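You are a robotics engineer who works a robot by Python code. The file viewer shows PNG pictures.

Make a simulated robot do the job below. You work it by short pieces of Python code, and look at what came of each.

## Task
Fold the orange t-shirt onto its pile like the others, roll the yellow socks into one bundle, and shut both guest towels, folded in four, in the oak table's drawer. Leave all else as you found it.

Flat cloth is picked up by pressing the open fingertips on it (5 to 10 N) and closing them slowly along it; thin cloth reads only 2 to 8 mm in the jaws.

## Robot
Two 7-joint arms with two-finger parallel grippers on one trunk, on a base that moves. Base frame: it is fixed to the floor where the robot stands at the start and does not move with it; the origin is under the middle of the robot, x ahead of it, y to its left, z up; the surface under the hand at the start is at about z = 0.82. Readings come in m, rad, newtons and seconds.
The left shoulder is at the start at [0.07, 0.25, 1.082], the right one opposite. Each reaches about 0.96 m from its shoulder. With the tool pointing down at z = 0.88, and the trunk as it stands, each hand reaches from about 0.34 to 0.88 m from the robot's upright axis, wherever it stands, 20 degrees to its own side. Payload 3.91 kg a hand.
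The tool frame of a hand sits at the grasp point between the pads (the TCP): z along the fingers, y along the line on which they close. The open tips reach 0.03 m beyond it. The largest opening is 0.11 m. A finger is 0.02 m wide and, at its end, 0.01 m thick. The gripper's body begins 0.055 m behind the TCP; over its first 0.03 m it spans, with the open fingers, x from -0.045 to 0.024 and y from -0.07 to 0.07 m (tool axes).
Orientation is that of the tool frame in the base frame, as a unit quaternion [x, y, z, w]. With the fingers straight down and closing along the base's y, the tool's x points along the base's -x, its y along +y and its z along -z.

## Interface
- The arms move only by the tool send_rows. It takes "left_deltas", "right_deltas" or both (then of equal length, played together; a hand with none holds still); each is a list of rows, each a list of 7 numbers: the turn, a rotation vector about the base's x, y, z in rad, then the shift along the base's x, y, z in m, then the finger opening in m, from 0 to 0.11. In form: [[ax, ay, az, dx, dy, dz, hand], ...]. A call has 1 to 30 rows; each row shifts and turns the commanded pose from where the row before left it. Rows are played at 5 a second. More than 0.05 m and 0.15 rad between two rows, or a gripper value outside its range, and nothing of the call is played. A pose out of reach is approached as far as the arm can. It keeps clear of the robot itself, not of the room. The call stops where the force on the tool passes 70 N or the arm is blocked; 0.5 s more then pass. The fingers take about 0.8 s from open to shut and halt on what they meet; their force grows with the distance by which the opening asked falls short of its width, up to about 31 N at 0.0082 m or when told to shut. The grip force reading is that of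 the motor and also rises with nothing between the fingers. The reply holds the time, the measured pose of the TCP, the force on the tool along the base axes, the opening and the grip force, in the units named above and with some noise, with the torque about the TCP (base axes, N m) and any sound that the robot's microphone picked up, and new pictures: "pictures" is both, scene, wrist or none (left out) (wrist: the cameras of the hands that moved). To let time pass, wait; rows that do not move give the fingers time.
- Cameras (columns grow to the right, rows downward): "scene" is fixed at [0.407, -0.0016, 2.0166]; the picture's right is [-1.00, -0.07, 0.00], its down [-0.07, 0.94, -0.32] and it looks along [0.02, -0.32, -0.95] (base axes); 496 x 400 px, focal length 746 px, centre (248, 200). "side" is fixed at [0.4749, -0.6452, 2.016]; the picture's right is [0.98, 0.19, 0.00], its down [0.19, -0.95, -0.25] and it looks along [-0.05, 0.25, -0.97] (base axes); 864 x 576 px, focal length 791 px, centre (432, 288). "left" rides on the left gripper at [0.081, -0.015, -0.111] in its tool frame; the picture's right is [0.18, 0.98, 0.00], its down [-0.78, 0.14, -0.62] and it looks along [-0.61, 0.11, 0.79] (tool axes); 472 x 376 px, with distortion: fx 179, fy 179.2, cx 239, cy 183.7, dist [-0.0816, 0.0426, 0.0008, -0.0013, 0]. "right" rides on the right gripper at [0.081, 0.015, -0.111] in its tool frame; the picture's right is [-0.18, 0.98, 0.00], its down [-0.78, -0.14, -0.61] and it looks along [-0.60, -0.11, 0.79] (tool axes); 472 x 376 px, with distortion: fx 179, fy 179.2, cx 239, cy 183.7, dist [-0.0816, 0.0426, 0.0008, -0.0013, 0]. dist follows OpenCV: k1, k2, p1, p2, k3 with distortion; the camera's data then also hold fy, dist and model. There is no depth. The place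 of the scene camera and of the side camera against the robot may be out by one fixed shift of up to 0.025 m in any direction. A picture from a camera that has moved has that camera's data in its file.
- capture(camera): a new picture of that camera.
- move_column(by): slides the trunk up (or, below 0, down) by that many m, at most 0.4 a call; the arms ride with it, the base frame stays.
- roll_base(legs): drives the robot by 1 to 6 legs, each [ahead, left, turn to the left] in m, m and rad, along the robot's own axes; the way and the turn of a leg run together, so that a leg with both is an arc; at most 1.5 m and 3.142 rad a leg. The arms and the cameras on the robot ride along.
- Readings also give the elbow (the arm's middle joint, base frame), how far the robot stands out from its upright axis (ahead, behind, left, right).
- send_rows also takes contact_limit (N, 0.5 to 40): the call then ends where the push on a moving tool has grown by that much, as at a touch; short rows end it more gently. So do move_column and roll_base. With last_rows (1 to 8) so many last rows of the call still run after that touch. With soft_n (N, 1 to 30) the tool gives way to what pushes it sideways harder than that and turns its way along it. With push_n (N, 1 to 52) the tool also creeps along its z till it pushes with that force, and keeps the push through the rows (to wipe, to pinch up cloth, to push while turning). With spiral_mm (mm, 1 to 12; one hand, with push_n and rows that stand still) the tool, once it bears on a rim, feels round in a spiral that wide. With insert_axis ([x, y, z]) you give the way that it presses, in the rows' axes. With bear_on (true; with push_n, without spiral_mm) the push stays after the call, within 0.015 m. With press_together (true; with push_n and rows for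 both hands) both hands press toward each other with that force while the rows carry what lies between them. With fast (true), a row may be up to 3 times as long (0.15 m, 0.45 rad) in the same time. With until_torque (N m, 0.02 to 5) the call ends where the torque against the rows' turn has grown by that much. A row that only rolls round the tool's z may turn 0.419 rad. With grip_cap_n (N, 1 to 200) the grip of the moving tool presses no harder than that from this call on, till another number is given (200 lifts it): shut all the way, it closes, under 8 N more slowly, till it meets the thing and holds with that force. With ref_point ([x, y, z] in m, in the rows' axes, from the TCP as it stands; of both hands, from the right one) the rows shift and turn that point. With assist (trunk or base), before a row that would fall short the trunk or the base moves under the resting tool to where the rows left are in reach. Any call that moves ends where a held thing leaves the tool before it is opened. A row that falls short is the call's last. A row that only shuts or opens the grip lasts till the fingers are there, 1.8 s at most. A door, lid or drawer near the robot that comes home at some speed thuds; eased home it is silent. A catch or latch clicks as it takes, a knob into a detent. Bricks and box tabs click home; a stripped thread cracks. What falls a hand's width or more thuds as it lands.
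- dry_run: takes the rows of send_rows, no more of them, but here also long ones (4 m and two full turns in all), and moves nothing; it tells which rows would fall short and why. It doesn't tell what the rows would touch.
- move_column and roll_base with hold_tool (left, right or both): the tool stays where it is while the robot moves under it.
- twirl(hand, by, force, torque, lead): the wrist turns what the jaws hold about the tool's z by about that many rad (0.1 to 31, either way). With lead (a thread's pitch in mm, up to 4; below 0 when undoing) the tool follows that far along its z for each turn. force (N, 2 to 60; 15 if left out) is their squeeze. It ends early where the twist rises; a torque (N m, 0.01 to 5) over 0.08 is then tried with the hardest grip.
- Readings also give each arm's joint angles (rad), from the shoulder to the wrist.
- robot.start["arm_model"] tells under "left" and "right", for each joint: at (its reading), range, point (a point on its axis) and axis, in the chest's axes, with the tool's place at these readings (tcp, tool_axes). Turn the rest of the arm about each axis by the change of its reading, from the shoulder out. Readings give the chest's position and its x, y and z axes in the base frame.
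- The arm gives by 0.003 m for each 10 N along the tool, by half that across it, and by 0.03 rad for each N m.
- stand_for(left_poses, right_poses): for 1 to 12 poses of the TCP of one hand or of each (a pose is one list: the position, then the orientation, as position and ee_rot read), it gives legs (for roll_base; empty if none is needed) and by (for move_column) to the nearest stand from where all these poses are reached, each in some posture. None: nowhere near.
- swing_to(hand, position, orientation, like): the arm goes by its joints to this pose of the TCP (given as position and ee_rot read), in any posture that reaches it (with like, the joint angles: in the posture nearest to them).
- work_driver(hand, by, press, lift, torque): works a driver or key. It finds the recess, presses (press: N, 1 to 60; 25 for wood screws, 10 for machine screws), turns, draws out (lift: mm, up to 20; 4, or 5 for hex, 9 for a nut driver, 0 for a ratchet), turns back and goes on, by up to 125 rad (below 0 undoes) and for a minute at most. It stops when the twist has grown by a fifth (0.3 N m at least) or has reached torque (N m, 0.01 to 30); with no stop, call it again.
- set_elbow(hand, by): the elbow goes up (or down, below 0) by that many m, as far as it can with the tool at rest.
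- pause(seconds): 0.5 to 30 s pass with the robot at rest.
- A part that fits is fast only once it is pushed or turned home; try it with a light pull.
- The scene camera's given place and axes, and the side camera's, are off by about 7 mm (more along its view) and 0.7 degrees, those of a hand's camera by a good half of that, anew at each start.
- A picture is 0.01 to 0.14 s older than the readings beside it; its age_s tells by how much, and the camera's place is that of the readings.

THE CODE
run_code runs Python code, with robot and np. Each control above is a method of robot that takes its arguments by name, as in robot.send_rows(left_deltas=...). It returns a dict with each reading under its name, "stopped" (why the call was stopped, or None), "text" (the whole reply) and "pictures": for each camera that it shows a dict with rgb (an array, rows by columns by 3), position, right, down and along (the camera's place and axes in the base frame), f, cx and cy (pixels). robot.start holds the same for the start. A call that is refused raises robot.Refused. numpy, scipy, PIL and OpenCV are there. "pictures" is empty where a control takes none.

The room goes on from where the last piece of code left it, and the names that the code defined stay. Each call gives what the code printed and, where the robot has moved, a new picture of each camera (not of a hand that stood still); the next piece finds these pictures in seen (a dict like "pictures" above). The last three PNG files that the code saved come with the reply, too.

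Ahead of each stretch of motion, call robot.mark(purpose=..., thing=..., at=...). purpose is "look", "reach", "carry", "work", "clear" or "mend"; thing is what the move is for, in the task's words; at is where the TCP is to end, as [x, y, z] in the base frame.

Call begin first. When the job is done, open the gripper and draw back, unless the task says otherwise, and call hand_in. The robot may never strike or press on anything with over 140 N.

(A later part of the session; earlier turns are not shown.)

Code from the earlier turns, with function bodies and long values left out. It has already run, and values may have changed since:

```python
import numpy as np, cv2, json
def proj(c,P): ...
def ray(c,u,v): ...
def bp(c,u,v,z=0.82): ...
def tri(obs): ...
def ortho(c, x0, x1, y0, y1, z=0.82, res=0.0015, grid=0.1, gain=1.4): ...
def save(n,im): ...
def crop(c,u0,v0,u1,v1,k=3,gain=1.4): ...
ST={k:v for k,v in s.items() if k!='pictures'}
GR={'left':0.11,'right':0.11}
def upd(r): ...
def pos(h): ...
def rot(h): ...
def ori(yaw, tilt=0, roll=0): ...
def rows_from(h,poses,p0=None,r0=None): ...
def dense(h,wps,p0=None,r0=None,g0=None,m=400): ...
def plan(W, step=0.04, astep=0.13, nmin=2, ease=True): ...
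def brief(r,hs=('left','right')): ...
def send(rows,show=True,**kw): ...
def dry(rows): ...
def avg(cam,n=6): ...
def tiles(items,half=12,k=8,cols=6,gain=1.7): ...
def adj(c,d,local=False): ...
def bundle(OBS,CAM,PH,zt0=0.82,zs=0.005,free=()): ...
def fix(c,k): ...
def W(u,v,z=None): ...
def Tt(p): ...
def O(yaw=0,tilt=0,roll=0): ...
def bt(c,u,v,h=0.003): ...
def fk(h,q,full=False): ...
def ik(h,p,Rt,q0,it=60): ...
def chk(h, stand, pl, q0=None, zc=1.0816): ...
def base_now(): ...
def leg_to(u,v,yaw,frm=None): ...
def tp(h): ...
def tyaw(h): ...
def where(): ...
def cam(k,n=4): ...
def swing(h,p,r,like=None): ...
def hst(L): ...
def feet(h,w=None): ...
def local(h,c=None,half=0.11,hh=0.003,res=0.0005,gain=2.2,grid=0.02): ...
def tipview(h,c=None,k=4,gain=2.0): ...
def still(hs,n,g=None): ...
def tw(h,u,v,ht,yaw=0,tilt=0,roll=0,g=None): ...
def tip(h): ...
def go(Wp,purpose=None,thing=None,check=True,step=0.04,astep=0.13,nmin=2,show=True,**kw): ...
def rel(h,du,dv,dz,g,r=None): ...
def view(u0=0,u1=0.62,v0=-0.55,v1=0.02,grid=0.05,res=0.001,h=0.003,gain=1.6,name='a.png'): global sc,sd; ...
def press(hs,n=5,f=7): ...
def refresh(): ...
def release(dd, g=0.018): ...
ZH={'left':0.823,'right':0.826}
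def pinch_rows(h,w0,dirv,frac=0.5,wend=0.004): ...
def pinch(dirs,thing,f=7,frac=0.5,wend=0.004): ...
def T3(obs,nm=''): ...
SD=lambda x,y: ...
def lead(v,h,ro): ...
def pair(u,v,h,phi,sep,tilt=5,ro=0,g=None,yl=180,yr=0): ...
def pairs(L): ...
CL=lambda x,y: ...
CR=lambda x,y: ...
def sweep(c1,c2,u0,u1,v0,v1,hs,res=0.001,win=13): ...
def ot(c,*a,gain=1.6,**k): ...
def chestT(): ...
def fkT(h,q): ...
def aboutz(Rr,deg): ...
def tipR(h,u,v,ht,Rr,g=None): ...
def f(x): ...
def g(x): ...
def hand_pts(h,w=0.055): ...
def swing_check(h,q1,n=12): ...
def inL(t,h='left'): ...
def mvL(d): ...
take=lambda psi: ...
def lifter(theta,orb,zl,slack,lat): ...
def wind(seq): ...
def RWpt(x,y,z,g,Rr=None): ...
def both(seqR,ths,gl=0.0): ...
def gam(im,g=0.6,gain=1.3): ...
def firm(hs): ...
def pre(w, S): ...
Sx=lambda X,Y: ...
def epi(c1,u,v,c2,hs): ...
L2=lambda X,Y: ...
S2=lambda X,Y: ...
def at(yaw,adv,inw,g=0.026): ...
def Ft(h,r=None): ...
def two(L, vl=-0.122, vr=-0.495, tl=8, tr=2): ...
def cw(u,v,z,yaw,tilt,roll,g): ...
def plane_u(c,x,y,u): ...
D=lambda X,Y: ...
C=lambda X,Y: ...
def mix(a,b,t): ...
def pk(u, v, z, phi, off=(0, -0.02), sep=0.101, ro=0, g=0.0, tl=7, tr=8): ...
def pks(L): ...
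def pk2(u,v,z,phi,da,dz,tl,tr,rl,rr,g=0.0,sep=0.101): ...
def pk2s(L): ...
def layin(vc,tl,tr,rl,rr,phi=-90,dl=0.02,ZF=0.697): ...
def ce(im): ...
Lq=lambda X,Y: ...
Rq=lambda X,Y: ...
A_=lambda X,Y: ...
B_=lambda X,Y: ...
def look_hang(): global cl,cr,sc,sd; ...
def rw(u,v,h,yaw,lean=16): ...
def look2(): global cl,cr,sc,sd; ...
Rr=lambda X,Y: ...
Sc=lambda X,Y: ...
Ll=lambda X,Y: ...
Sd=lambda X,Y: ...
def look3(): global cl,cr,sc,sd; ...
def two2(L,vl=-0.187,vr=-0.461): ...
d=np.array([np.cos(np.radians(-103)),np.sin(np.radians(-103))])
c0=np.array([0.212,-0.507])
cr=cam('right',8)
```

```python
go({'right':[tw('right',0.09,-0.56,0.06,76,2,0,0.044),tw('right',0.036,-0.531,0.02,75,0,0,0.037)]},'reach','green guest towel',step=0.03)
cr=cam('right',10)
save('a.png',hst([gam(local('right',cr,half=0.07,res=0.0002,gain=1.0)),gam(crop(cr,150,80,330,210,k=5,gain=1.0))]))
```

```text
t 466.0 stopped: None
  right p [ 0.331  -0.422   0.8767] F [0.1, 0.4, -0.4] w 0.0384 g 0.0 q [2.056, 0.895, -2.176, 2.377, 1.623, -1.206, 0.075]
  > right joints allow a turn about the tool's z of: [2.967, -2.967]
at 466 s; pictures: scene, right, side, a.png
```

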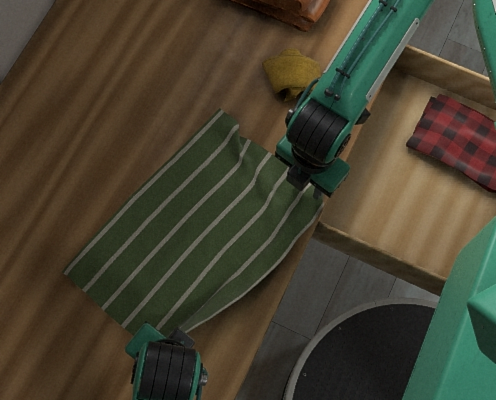

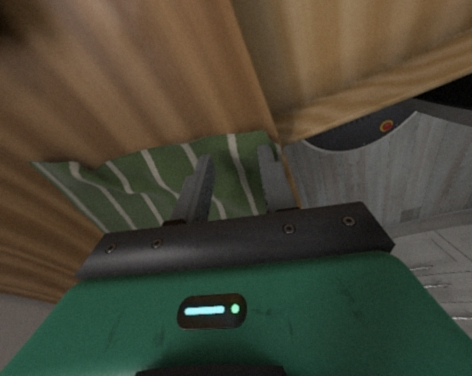

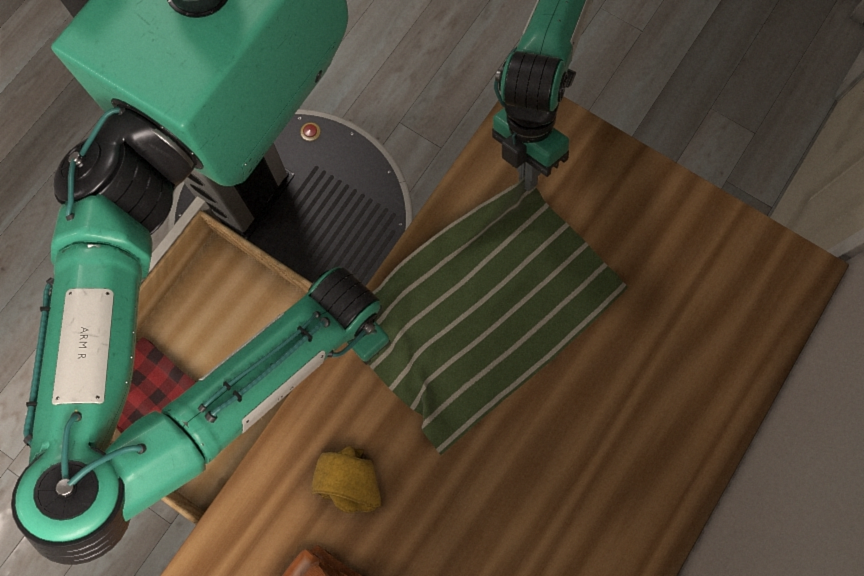

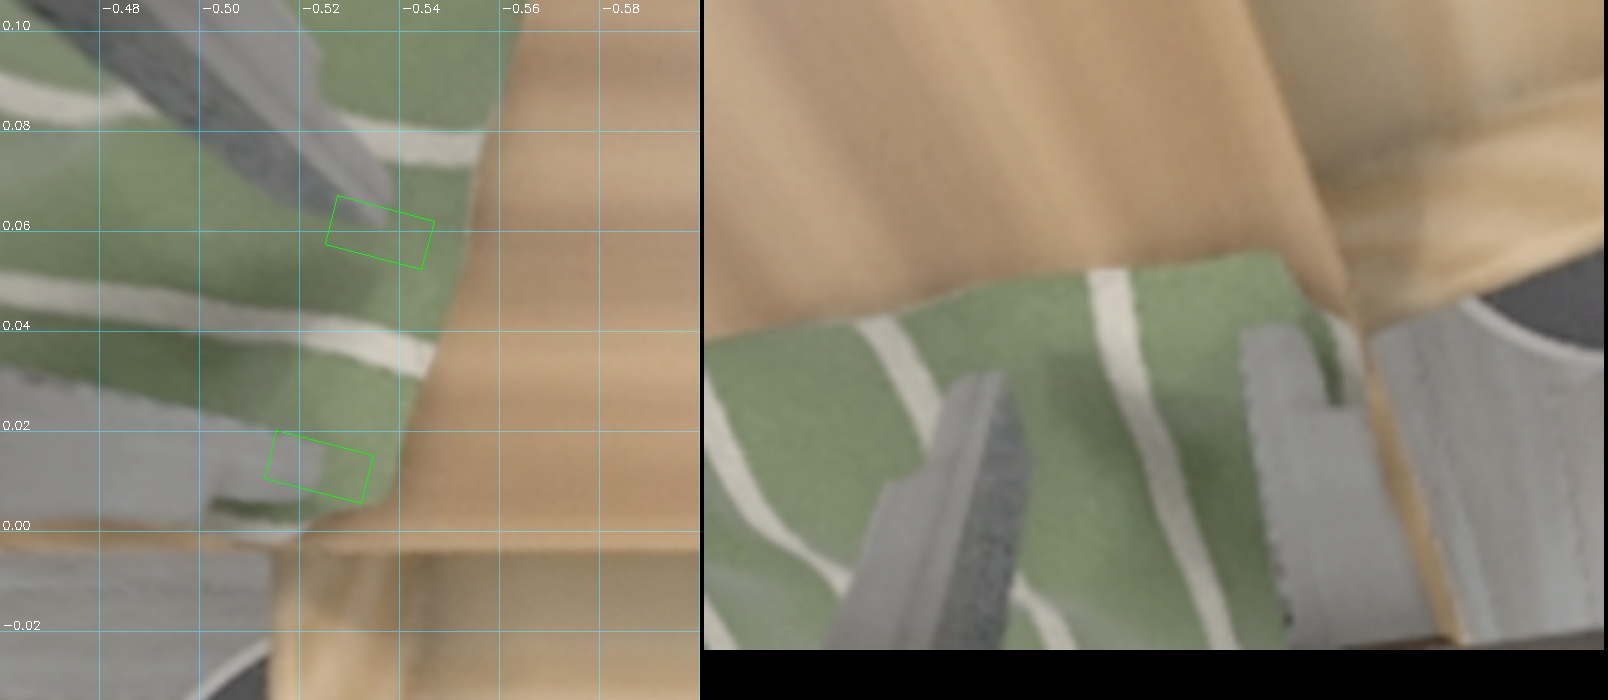

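```python
e1=np.array([np.cos(np.radians(-15.2)),np.sin(np.radians(-15.2))]);e2=np.array([-e1[1],e1[0]])
go({'right':[tw('right',0.034,-0.533,0.008,75,0,0,0.038)]},'reach','green guest towel',step=0.02,show=False)
pinch({'right':e1},'green guest towel',frac=0.4)
firm(['right'])
cr=cam('right',8);save('b.png',gam(crop(cr,120,70,340,220,k=5,gain=1.0)))
view(-0.05,0.40,-0.66,-0.10,res=0.0007);print(tip('right'),tip('left'))
```

```text
press [('right', array([ 0.0339, -0.5332, -0.001 ]), [-0.3, -0.8, 7.4])] None
pinch None [('right', array([ 0.0471, -0.5365, -0.001 ]), 0.0023, 31.1, [-0.8, 1.0, 6.7])]
[ 0.04707581 -0.53648984 -0.0009994 ] [ 0.1252795  -0.18404348  0.03959584]
at 470 s; pictures: scene, right, side, b.png, a.png
```

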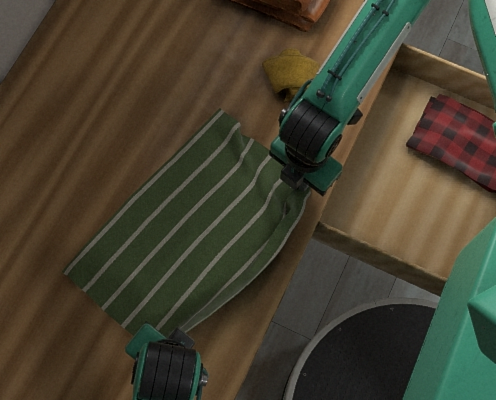

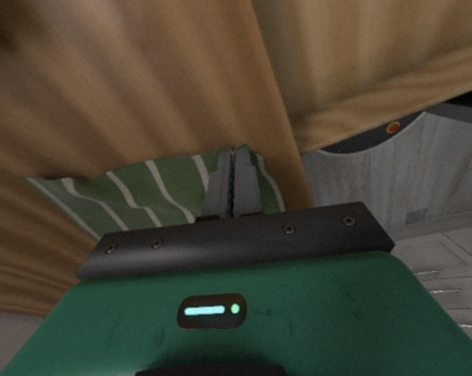

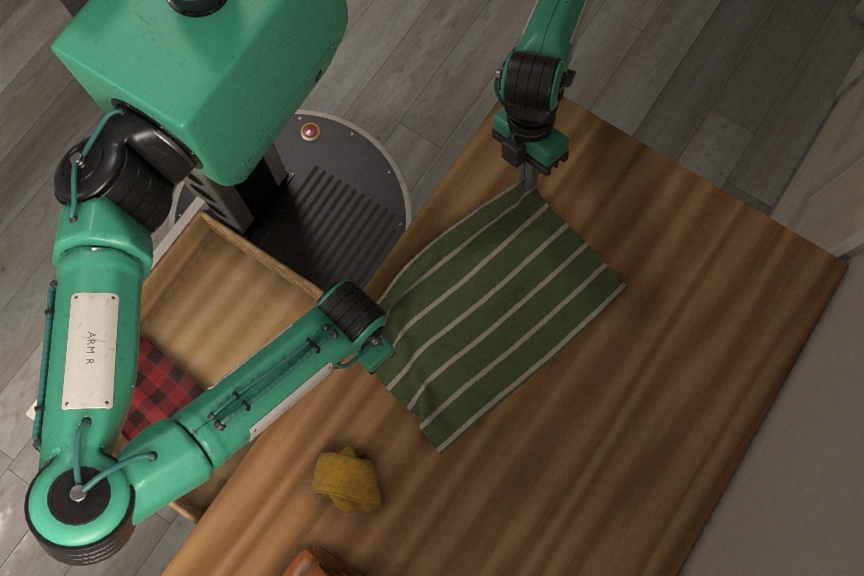

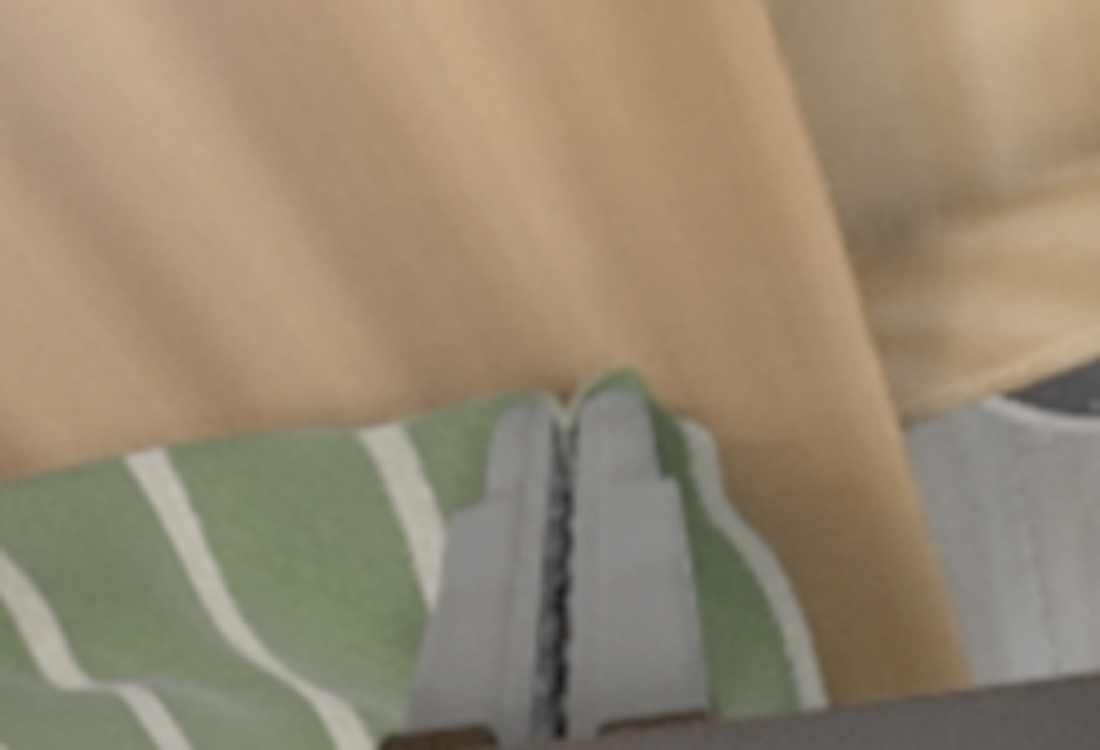

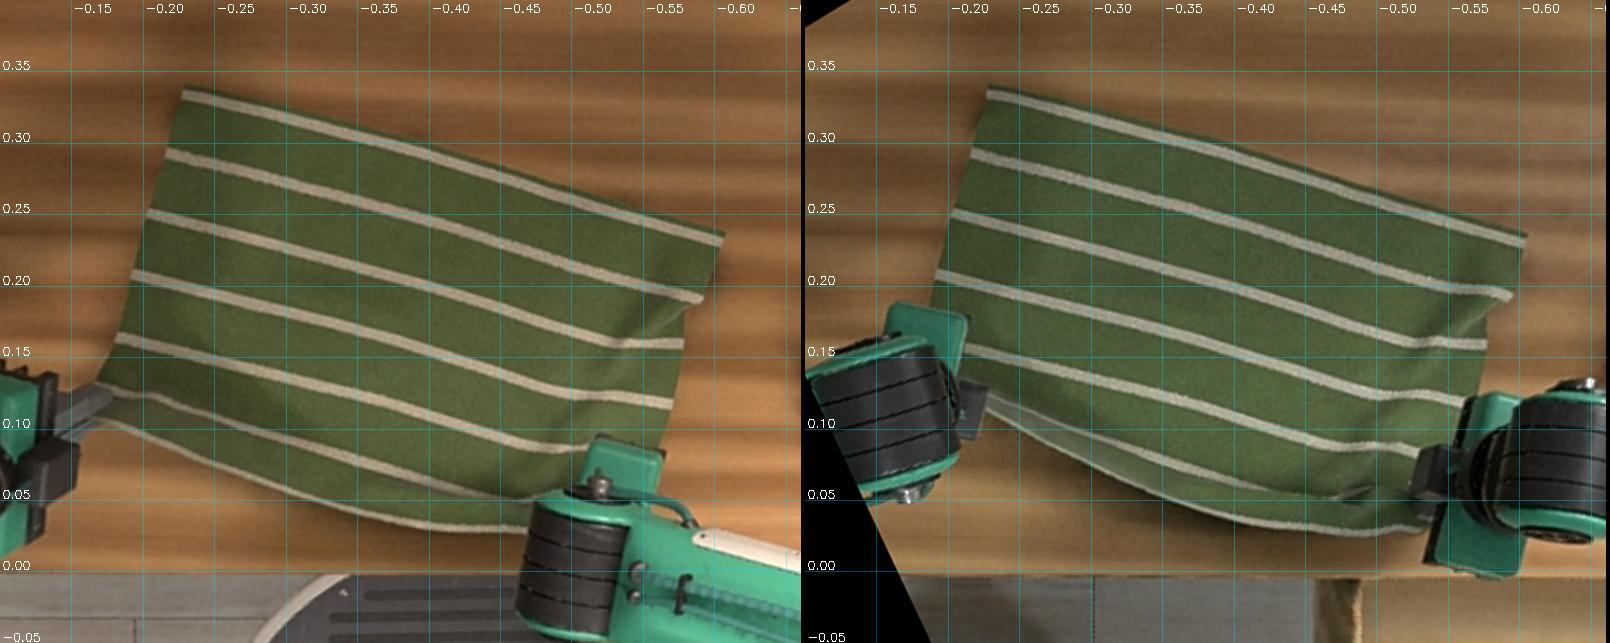

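```python
FR=np.array([0.236,-0.606]);FL=np.array([0.339,-0.228])
Wp={'left':[tw('left',*(FL+s*e1+t*e2),h,255,8,ro,0.0) for s,t,h,ro in [(-0.215,-0.013,0.052,13),(-0.175,-0.011,0.098,4),(-0.10,-0.010,0.09,-14),(-0.047,-0.010,0.05,-26),(-0.024,-0.010,0.015,-30)]],
    'right':[tw('right',*(FR+s*e1+t*e2),h,75,2,-ro,0.0) for s,t,h,ro in [(-0.203,0.011,0.018,0),(-0.175,0.009,0.058,-2),(-0.115,0.010,0.06,-20),(-0.08,0.011,0.038,-37),(-0.064,0.011,0.018,-46)]]}
go(Wp,'work','green guest towel',step=0.02,astep=0.1)
view(0.02,0.42,-0.66,-0.12,res=0.0007)
cl=cam('left',6);cr=cam('right',6)
save('b.png',hst([gam(crop(cl,120,60,360,230,k=4,gain=1.0)),gam(crop(cr,120,60,360,230,k=4,gain=1.0))]))
```

```text
t 473.8 stopped: None
  left p [ 0.7142 -0.2539  0.8641] F [-1.0, -0.1, 0.4] w 0.0019 g 31.5 q [1.541, 0.094, -1.7, 0.689, -1.196, 1.911, 1.892]
  right p [ 0.4602 -0.5336  0.8625] F [-0.4, 0.8, -0.4] w 0.0023 g 31.0 q [1.733, 0.698, -2.073, 1.372, 2.388, -1.733, -0.771]
  > left joints allow a turn about the tool's z of: [4.887, -1.222]
  > right joints allow a turn about the tool's z of: [4.014, -2.443]
at 475 s; pictures: scene, right, left, side, a.png, b.png
```

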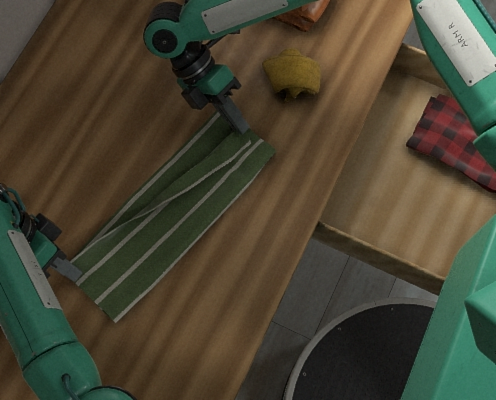

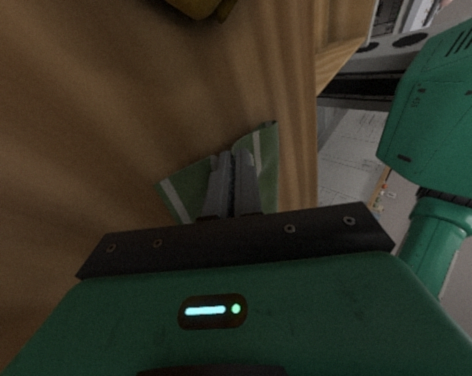

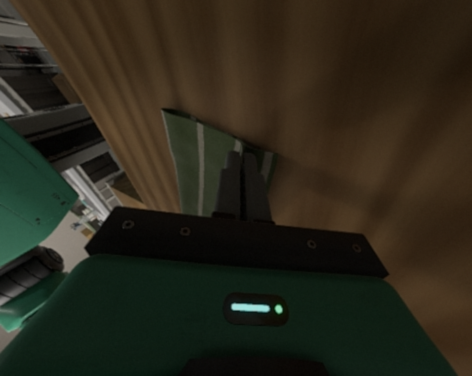

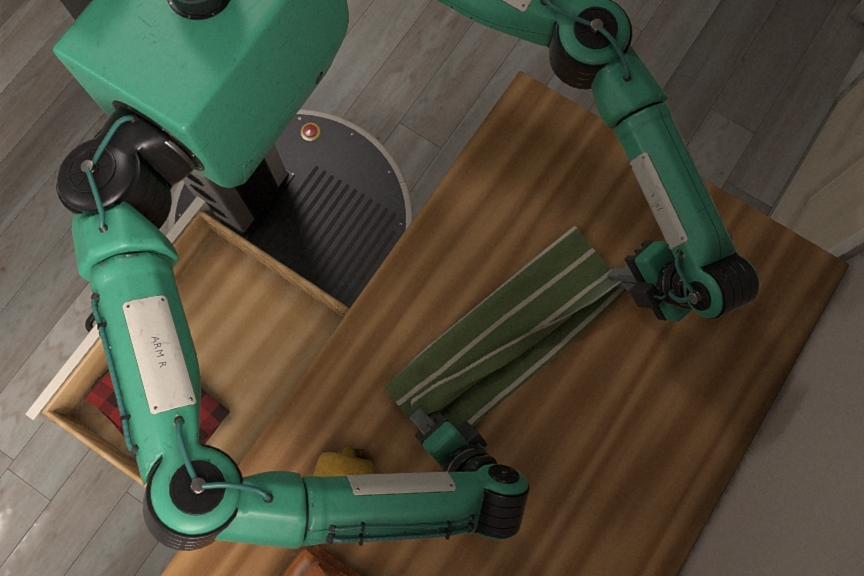

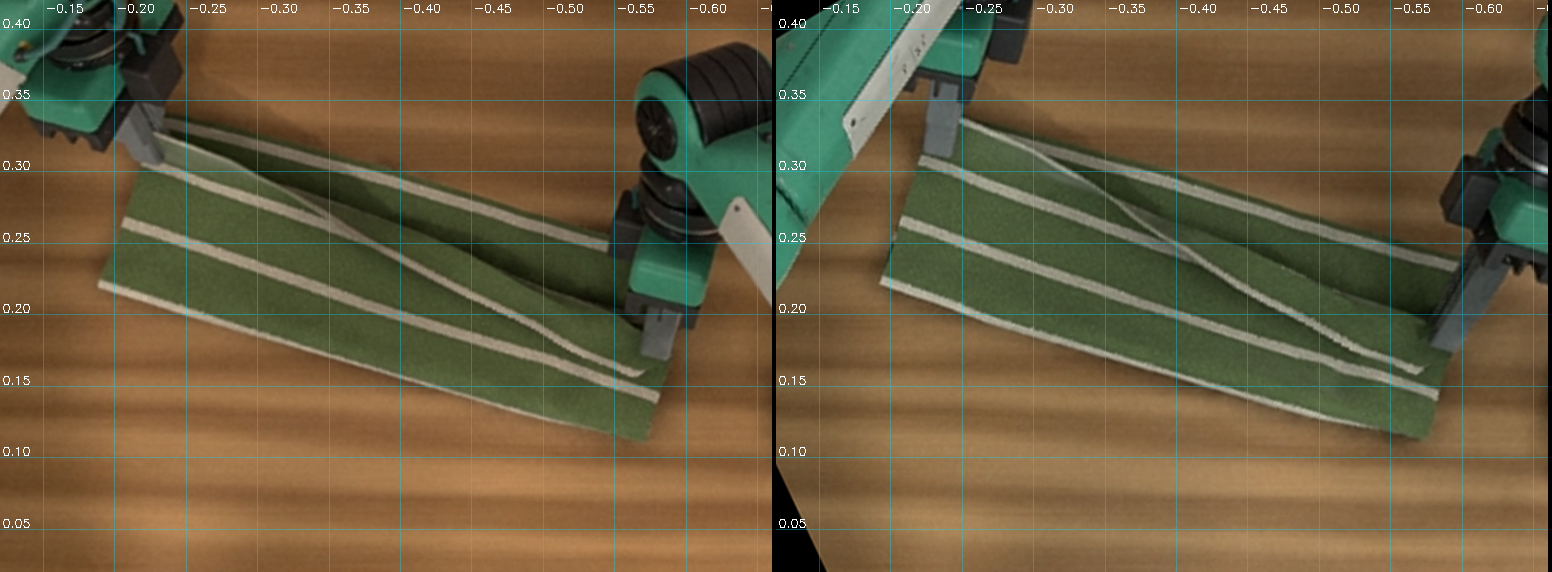

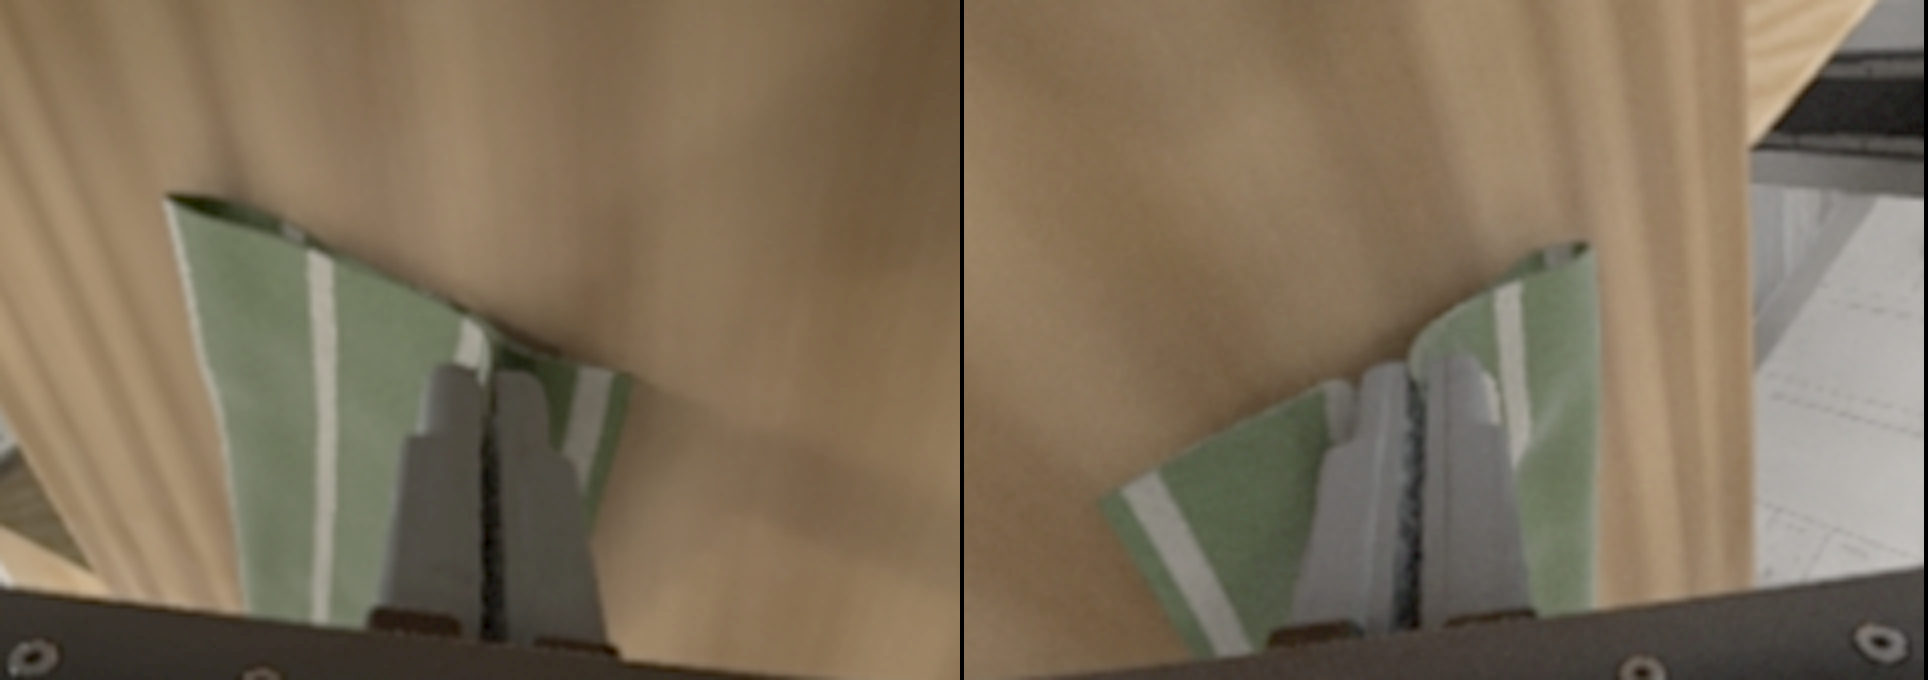

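```python
import inspect
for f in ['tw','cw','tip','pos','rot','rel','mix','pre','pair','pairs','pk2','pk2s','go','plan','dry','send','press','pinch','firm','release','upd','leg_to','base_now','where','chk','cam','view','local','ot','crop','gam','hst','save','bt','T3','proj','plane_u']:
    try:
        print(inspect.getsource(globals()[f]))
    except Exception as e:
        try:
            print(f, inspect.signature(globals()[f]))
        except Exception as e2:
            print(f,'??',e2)
```

```text
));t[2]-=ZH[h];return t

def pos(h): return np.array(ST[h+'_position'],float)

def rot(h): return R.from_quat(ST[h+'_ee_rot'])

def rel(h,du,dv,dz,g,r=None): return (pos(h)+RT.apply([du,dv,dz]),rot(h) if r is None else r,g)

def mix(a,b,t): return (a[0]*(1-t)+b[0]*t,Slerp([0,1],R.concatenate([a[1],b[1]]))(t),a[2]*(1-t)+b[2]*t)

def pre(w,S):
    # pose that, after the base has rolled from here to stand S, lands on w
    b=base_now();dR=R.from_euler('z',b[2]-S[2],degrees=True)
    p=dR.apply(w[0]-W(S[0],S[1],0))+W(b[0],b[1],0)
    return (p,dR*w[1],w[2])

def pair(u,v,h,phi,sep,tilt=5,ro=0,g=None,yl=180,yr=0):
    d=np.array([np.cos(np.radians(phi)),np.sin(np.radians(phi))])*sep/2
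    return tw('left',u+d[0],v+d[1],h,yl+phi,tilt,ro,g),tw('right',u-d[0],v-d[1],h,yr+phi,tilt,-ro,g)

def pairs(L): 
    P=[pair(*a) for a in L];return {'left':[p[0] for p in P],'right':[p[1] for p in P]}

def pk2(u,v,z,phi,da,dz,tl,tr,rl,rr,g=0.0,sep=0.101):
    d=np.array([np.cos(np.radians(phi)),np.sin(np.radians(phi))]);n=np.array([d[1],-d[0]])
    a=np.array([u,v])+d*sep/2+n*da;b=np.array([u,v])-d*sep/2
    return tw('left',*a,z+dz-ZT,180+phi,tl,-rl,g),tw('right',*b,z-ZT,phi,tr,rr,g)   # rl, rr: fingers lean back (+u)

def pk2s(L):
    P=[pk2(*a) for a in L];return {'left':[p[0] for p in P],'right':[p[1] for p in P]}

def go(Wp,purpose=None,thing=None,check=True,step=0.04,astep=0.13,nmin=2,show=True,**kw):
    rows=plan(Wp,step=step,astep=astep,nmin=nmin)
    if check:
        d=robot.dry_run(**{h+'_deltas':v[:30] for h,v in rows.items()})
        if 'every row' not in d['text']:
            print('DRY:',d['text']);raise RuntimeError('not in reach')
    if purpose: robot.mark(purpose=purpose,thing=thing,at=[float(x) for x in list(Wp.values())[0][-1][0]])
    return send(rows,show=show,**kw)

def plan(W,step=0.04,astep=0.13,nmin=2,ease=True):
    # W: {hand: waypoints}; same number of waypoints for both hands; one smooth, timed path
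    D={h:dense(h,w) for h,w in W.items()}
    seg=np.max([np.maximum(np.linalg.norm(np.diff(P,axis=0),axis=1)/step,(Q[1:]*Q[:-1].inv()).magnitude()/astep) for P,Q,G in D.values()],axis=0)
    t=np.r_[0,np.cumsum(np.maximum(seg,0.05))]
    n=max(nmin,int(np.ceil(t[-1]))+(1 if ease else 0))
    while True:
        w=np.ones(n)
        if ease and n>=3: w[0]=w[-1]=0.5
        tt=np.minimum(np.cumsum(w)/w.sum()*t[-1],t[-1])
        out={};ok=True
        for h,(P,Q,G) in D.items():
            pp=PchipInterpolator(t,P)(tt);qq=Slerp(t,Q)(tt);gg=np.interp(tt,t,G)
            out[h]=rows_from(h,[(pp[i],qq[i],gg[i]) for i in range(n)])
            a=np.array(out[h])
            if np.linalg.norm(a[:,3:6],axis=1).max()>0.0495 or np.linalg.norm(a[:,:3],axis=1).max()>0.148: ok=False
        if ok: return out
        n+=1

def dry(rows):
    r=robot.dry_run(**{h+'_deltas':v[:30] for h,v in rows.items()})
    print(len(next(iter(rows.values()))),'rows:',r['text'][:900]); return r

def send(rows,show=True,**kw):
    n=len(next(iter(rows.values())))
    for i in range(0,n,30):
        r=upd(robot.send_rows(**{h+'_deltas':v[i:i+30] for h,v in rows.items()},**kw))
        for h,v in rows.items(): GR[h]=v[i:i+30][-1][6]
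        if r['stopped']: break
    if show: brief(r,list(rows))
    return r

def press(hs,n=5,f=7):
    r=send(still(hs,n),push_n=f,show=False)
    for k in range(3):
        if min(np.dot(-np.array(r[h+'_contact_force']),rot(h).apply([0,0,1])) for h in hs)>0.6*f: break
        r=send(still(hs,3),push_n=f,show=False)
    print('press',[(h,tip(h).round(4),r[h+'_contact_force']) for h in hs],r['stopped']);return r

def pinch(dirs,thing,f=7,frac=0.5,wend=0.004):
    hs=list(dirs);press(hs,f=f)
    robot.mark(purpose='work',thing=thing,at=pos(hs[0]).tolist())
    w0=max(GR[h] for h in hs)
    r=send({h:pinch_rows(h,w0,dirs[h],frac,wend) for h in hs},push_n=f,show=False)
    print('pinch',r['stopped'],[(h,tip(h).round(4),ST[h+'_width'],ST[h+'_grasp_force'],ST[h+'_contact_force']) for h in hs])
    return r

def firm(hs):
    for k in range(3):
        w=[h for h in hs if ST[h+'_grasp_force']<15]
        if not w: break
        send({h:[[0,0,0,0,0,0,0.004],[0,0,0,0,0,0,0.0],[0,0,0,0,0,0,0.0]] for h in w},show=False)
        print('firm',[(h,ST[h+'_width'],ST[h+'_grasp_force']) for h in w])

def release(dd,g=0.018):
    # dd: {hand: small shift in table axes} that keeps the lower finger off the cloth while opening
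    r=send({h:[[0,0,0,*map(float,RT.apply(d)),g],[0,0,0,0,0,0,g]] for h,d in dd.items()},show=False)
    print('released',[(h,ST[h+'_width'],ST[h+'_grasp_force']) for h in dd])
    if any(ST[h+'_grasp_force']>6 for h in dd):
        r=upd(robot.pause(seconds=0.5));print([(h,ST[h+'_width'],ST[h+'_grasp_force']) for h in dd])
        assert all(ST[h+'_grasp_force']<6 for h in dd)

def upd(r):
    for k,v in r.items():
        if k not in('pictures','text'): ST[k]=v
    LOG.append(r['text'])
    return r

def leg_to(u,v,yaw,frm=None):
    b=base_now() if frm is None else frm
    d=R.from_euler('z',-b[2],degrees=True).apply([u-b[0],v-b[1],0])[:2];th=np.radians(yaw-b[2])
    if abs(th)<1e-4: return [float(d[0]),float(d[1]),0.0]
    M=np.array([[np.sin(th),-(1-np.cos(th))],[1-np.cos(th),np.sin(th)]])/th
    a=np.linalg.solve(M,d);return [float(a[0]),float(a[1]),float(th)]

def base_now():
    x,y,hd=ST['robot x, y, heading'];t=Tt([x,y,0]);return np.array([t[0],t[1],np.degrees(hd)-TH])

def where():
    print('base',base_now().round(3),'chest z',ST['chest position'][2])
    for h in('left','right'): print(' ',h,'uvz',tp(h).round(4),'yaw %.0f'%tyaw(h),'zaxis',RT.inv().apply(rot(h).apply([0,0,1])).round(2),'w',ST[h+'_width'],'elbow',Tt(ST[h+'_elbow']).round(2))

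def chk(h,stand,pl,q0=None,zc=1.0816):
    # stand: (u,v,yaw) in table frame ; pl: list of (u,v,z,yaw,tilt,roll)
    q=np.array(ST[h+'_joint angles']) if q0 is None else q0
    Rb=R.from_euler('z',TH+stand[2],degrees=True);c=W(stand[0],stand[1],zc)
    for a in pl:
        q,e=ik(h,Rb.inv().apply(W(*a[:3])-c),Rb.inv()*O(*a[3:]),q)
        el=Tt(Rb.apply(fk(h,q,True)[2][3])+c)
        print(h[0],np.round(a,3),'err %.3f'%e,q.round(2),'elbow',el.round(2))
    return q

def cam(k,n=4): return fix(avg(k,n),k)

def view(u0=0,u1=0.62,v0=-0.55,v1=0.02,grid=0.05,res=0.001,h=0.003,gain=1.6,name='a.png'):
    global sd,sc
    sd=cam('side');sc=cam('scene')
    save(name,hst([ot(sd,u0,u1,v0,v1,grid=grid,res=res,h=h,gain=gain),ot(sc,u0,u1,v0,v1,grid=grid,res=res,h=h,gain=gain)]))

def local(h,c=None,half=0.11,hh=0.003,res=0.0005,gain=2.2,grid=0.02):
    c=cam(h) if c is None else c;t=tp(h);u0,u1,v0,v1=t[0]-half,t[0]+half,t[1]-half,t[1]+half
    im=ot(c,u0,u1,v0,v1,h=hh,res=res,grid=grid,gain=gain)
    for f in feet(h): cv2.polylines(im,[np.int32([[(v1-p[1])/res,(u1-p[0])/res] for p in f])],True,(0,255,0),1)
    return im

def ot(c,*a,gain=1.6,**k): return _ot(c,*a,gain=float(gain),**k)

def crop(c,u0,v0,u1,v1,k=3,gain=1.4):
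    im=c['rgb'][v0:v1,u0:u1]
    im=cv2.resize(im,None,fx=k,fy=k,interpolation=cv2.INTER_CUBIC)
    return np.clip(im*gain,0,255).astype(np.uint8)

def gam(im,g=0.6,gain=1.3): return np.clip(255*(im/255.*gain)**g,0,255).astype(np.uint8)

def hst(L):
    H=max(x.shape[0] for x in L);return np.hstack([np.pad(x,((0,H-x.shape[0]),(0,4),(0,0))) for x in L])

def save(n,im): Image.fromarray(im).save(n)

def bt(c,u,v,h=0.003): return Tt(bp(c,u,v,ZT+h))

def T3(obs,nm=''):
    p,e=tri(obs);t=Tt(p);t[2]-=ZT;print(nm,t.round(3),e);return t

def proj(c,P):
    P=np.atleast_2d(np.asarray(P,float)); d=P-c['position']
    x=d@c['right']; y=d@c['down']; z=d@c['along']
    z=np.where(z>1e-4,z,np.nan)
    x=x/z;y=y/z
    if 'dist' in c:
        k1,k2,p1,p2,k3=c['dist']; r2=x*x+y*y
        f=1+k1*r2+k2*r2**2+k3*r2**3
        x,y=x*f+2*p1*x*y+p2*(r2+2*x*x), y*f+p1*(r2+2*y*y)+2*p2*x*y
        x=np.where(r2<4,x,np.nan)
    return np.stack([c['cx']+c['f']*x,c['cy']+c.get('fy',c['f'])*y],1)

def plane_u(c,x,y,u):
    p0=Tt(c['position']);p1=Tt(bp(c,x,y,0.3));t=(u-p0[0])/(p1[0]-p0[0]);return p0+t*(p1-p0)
at 475 s; pictures: none, as the robot has not moved
```

```python
where()
print(tip('left'),tip('right'),FR,FL,e1,e2,GR)
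view(0,0.5,-0.72,-0.12,res=0.001)
save('b.png',hst([local('left'),local('right')]))
save('c.png',hst([gam(cam('left')['rgb']),gam(cam('right')['rgb'])]))
```

```text
base [-0.362 -0.32   0.579] chest z 1.0831
  left uvz [ 0.3299 -0.2322  0.8641] yaw -105 zaxis [-0.51  0.01 -0.86] w 0.0019 elbow [ 0.1  -0.05  1.07]
  right uvz [ 0.1975 -0.586   0.8625] yaw 75 zaxis [-0.68  0.21 -0.7 ] w 0.0023 elbow [ 0.03 -0.81  1.13]
[ 0.31455477 -0.2318649   0.0153362 ] [ 0.17695639 -0.5798013   0.01551424] [ 0.236 -0.606] [ 0.339 -0.228] [ 0.96501649 -0.26218918] [0.26218918 0.96501649] {'left': 0.0, 'right': 0.0}
at 475 s; pictures: a.png, b.png, c.png
```

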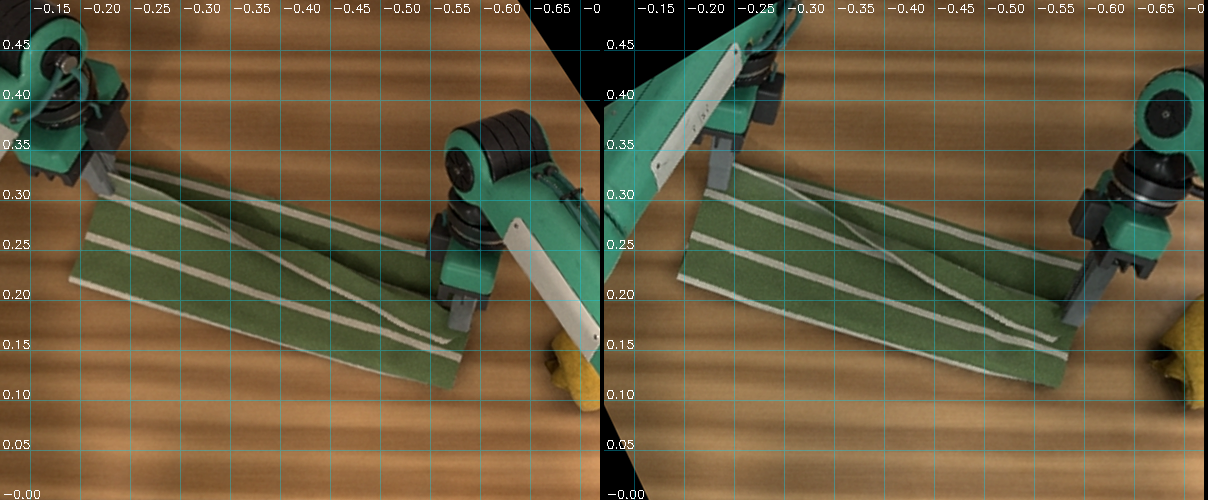

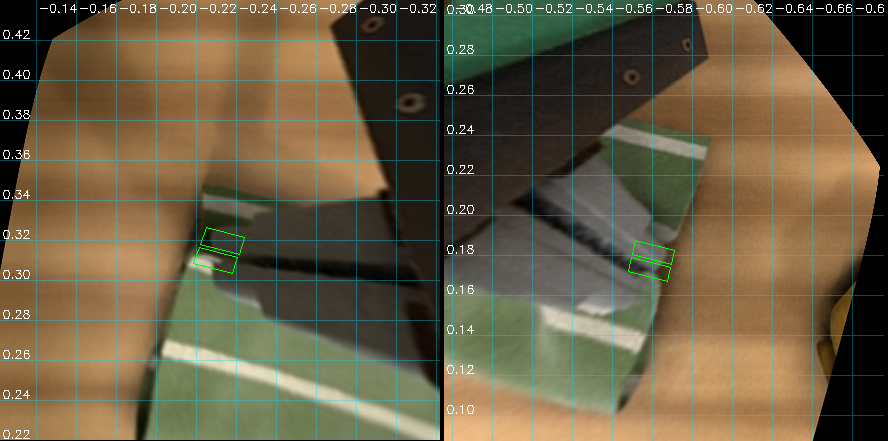

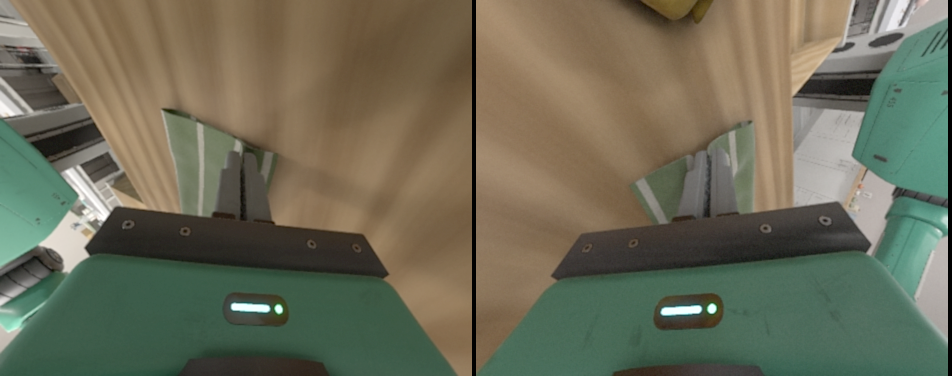

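```python
view(0.08,0.3,-0.66,-0.40,res=0.0005,grid=0.02,h=0.008)
view(0.18,0.4,-0.40,-0.14,res=0.0005,grid=0.02,h=0.008,name='b.png')
c=cam('right');cl=cam('left')
save('c.png',hst([gam(crop(cl,140,80,320,240,k=4,gain=1.0)),gam(crop(c,140,80,320,240,k=4,gain=1.0))]))
print(feet('right').round(3), ZH)
```

```text
[[[ 0.179 -0.57   0.843]
  [ 0.174 -0.589  0.842]
  [ 0.167 -0.588  0.849]
  [ 0.172 -0.568  0.85 ]]

 [[ 0.18  -0.57   0.841]
  [ 0.175 -0.59   0.84 ]
  [ 0.182 -0.591  0.833]
  [ 0.187 -0.572  0.834]]] {'left': 0.823, 'right': 0.826}
at 475 s; pictures: a.png, b.png, c.png
```

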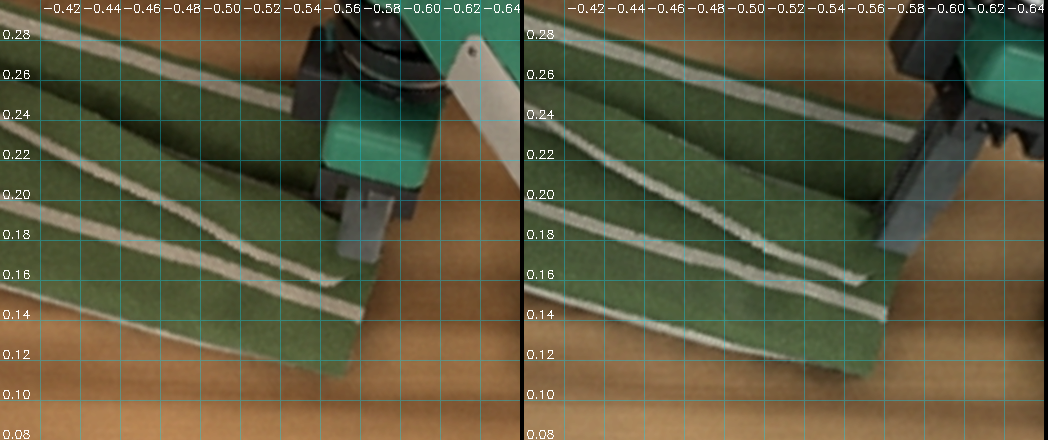

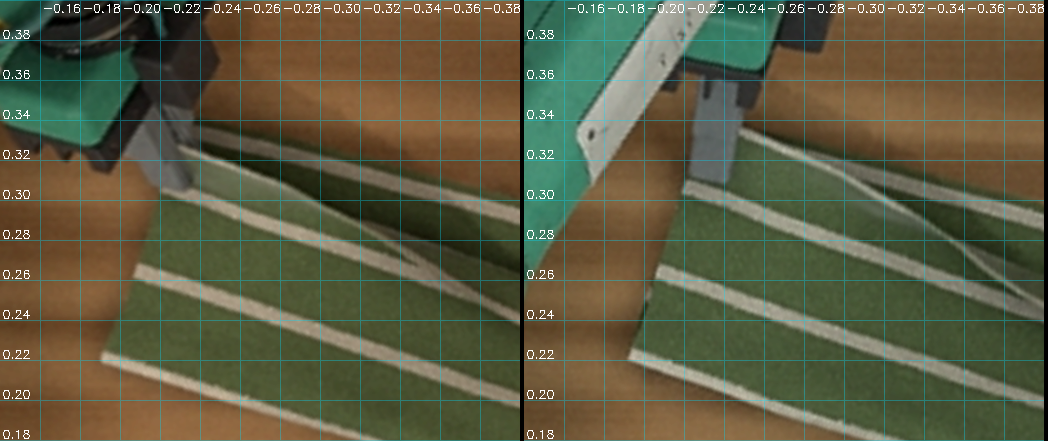

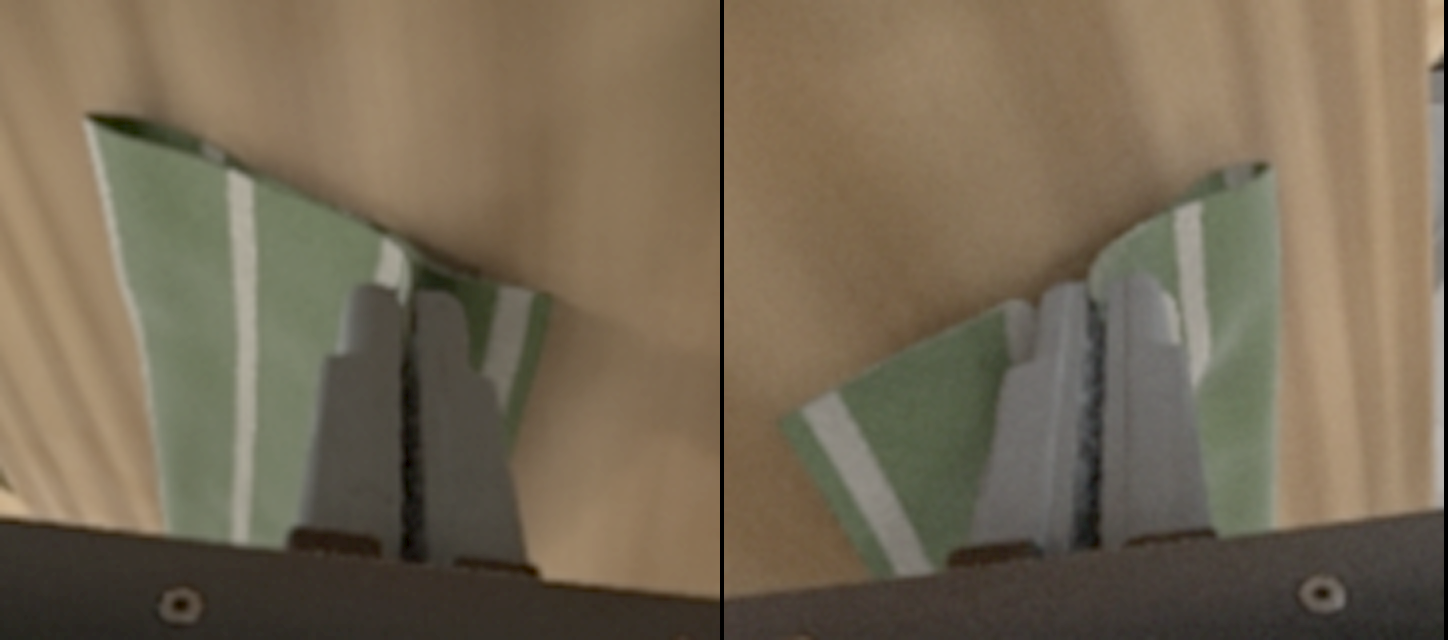

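```python
tl0=tip('left')[:2].copy();tr0=tip('right')[:2].copy()
robot.mark(purpose='clear',thing='green guest towel',at=pos('left').tolist())
release({'left':[0,0,0.004],'right':[0,0,0.004]},g=0.018)
Lw=[tw('left',*(tl0+e1*0.012),0.019,255,8,-31,0.018),
    tw('left',*(tl0+e1*0.030),0.026,255,8,-32,0.018),
    tw('left',*(tl0+e1*0.050),0.045,250,8,-26,0.022),
    tw('left',*(tl0+e1*0.055-e2*0.01),0.075,238,8,-16,0.03),
    tw('left',*(tl0+e1*0.050-e2*0.03),0.105,222,8,-8,0.04)]
Rw=[tw('right',*(tr0+e1*0.003+e2*0.002),0.017,75,2,20,0.018),
    tw('right',*(tr0+e1*0.005+e2*0.004),0.008,75,2,-5,0.018),
    tw('right',*(tr0+e1*0.045+e2*0.004),0.007,75,2,-5,0.018),
    tw('right',*(tr0+e1*0.092+e2*0.004),0.007,75,2,-5,0.018),
    tw('right',*(tr0+e1*0.108+e2*0.002),0.05,70,2,-3,0.022)]
r=go({'right':Rw,'left':Lw},'work','green guest towel',step=0.018,astep=0.11)
view(0,0.5,-0.72,-0.12,res=0.001)
save('b.png',hst([gam(cam('left')['rgb']),gam(cam('right')['rgb'])]))
```

```text
released [('left', 0.0179, 0.0), ('right', 0.0182, 0.1)]
DRY: left hand would fall short: row 8, 9 (row 8: joint 6 at its end (1 is at the shoulder); short by 0.003 m and 0.0 rad; another posture of the arm reaches the last pose; with assist the robot looks for a place from which the rows are in reach)
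Traceback (most recent call last):
  File "code170", line 14, in <module>
    r=go({'right':Rw,'left':Lw},'work','green guest towel',step=0.018,astep=0.11)
  File "code20", line 12, in go
    print('DRY:',d['text']);raise RuntimeError('not in reach')
                            ^^^^^^^^^^^^^^^^^^^^^^^^^^^^^^^^^^
RuntimeError: not in reach
at 477 s; pictures: scene, right, left, side
```

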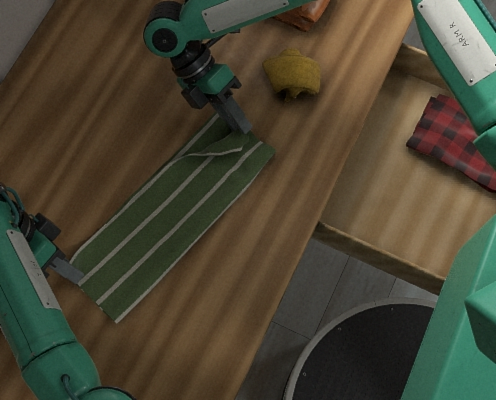

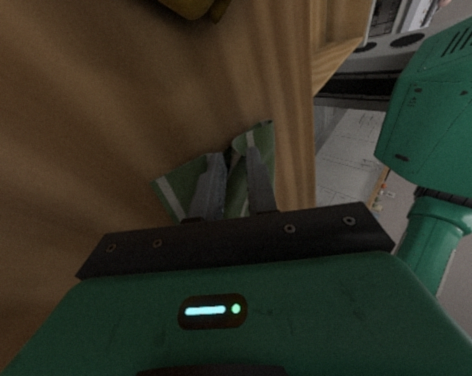

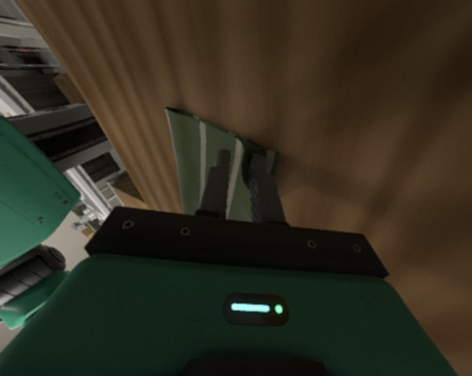

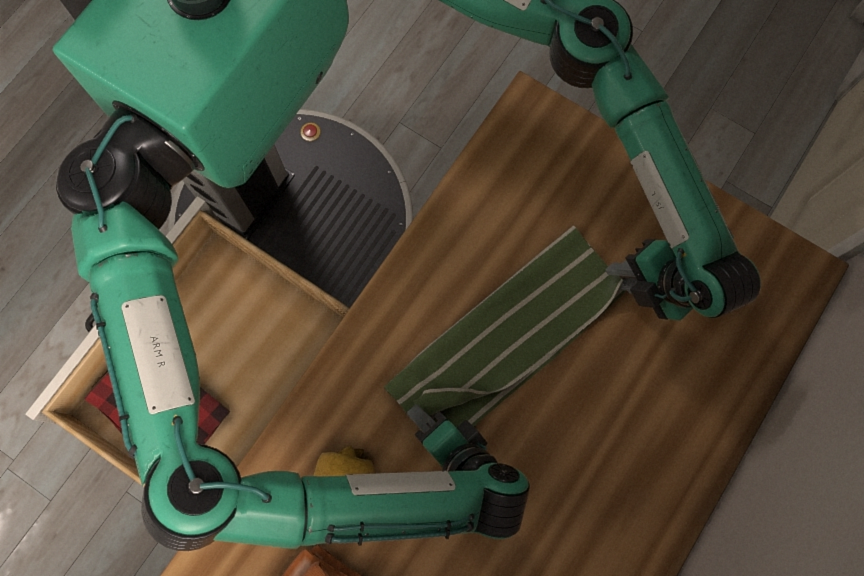

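```python
view(0.08,0.3,-0.66,-0.40,res=0.0005,grid=0.02,h=0.008)
view(0.18,0.4,-0.40,-0.14,res=0.0005,grid=0.02,h=0.008,name='b.png')
c=cam('right');cl=cam('left')
save('c.png',hst([gam(crop(cl,140,80,320,240,k=4,gain=1.0)),gam(crop(c,140,80,320,240,k=4,gain=1.0))]))
Lw=[tw('left',*(tl0+e1*0.012),0.020,255,8,-29,0.018),
    tw('left',*(tl0+e1*0.030),0.026,255,8,-25,0.018),
    tw('left',*(tl0+e1*0.048),0.042,250,8,-18,0.022),
    tw('left',*(tl0+e1*0.055-e2*0.01),0.072,238,8,-10,0.03),
    tw('left',*(tl0+e1*0.050-e2*0.03),0.105,222,8,-4,0.04)]
dry(plan({'right':Rw,'left':Lw},step=0.018,astep=0.11));print(ST['left_joint angles'],ST['right_joint angles'])
```

```text
17 rows: every row is in reach
[1.546, 0.098, -1.698, 0.695, -1.192, 1.916, 1.895] [1.735, 0.7, -2.066, 1.374, 2.391, -1.74, -0.771]
at 477 s; pictures: scene, side, a.png, b.png, c.png
```

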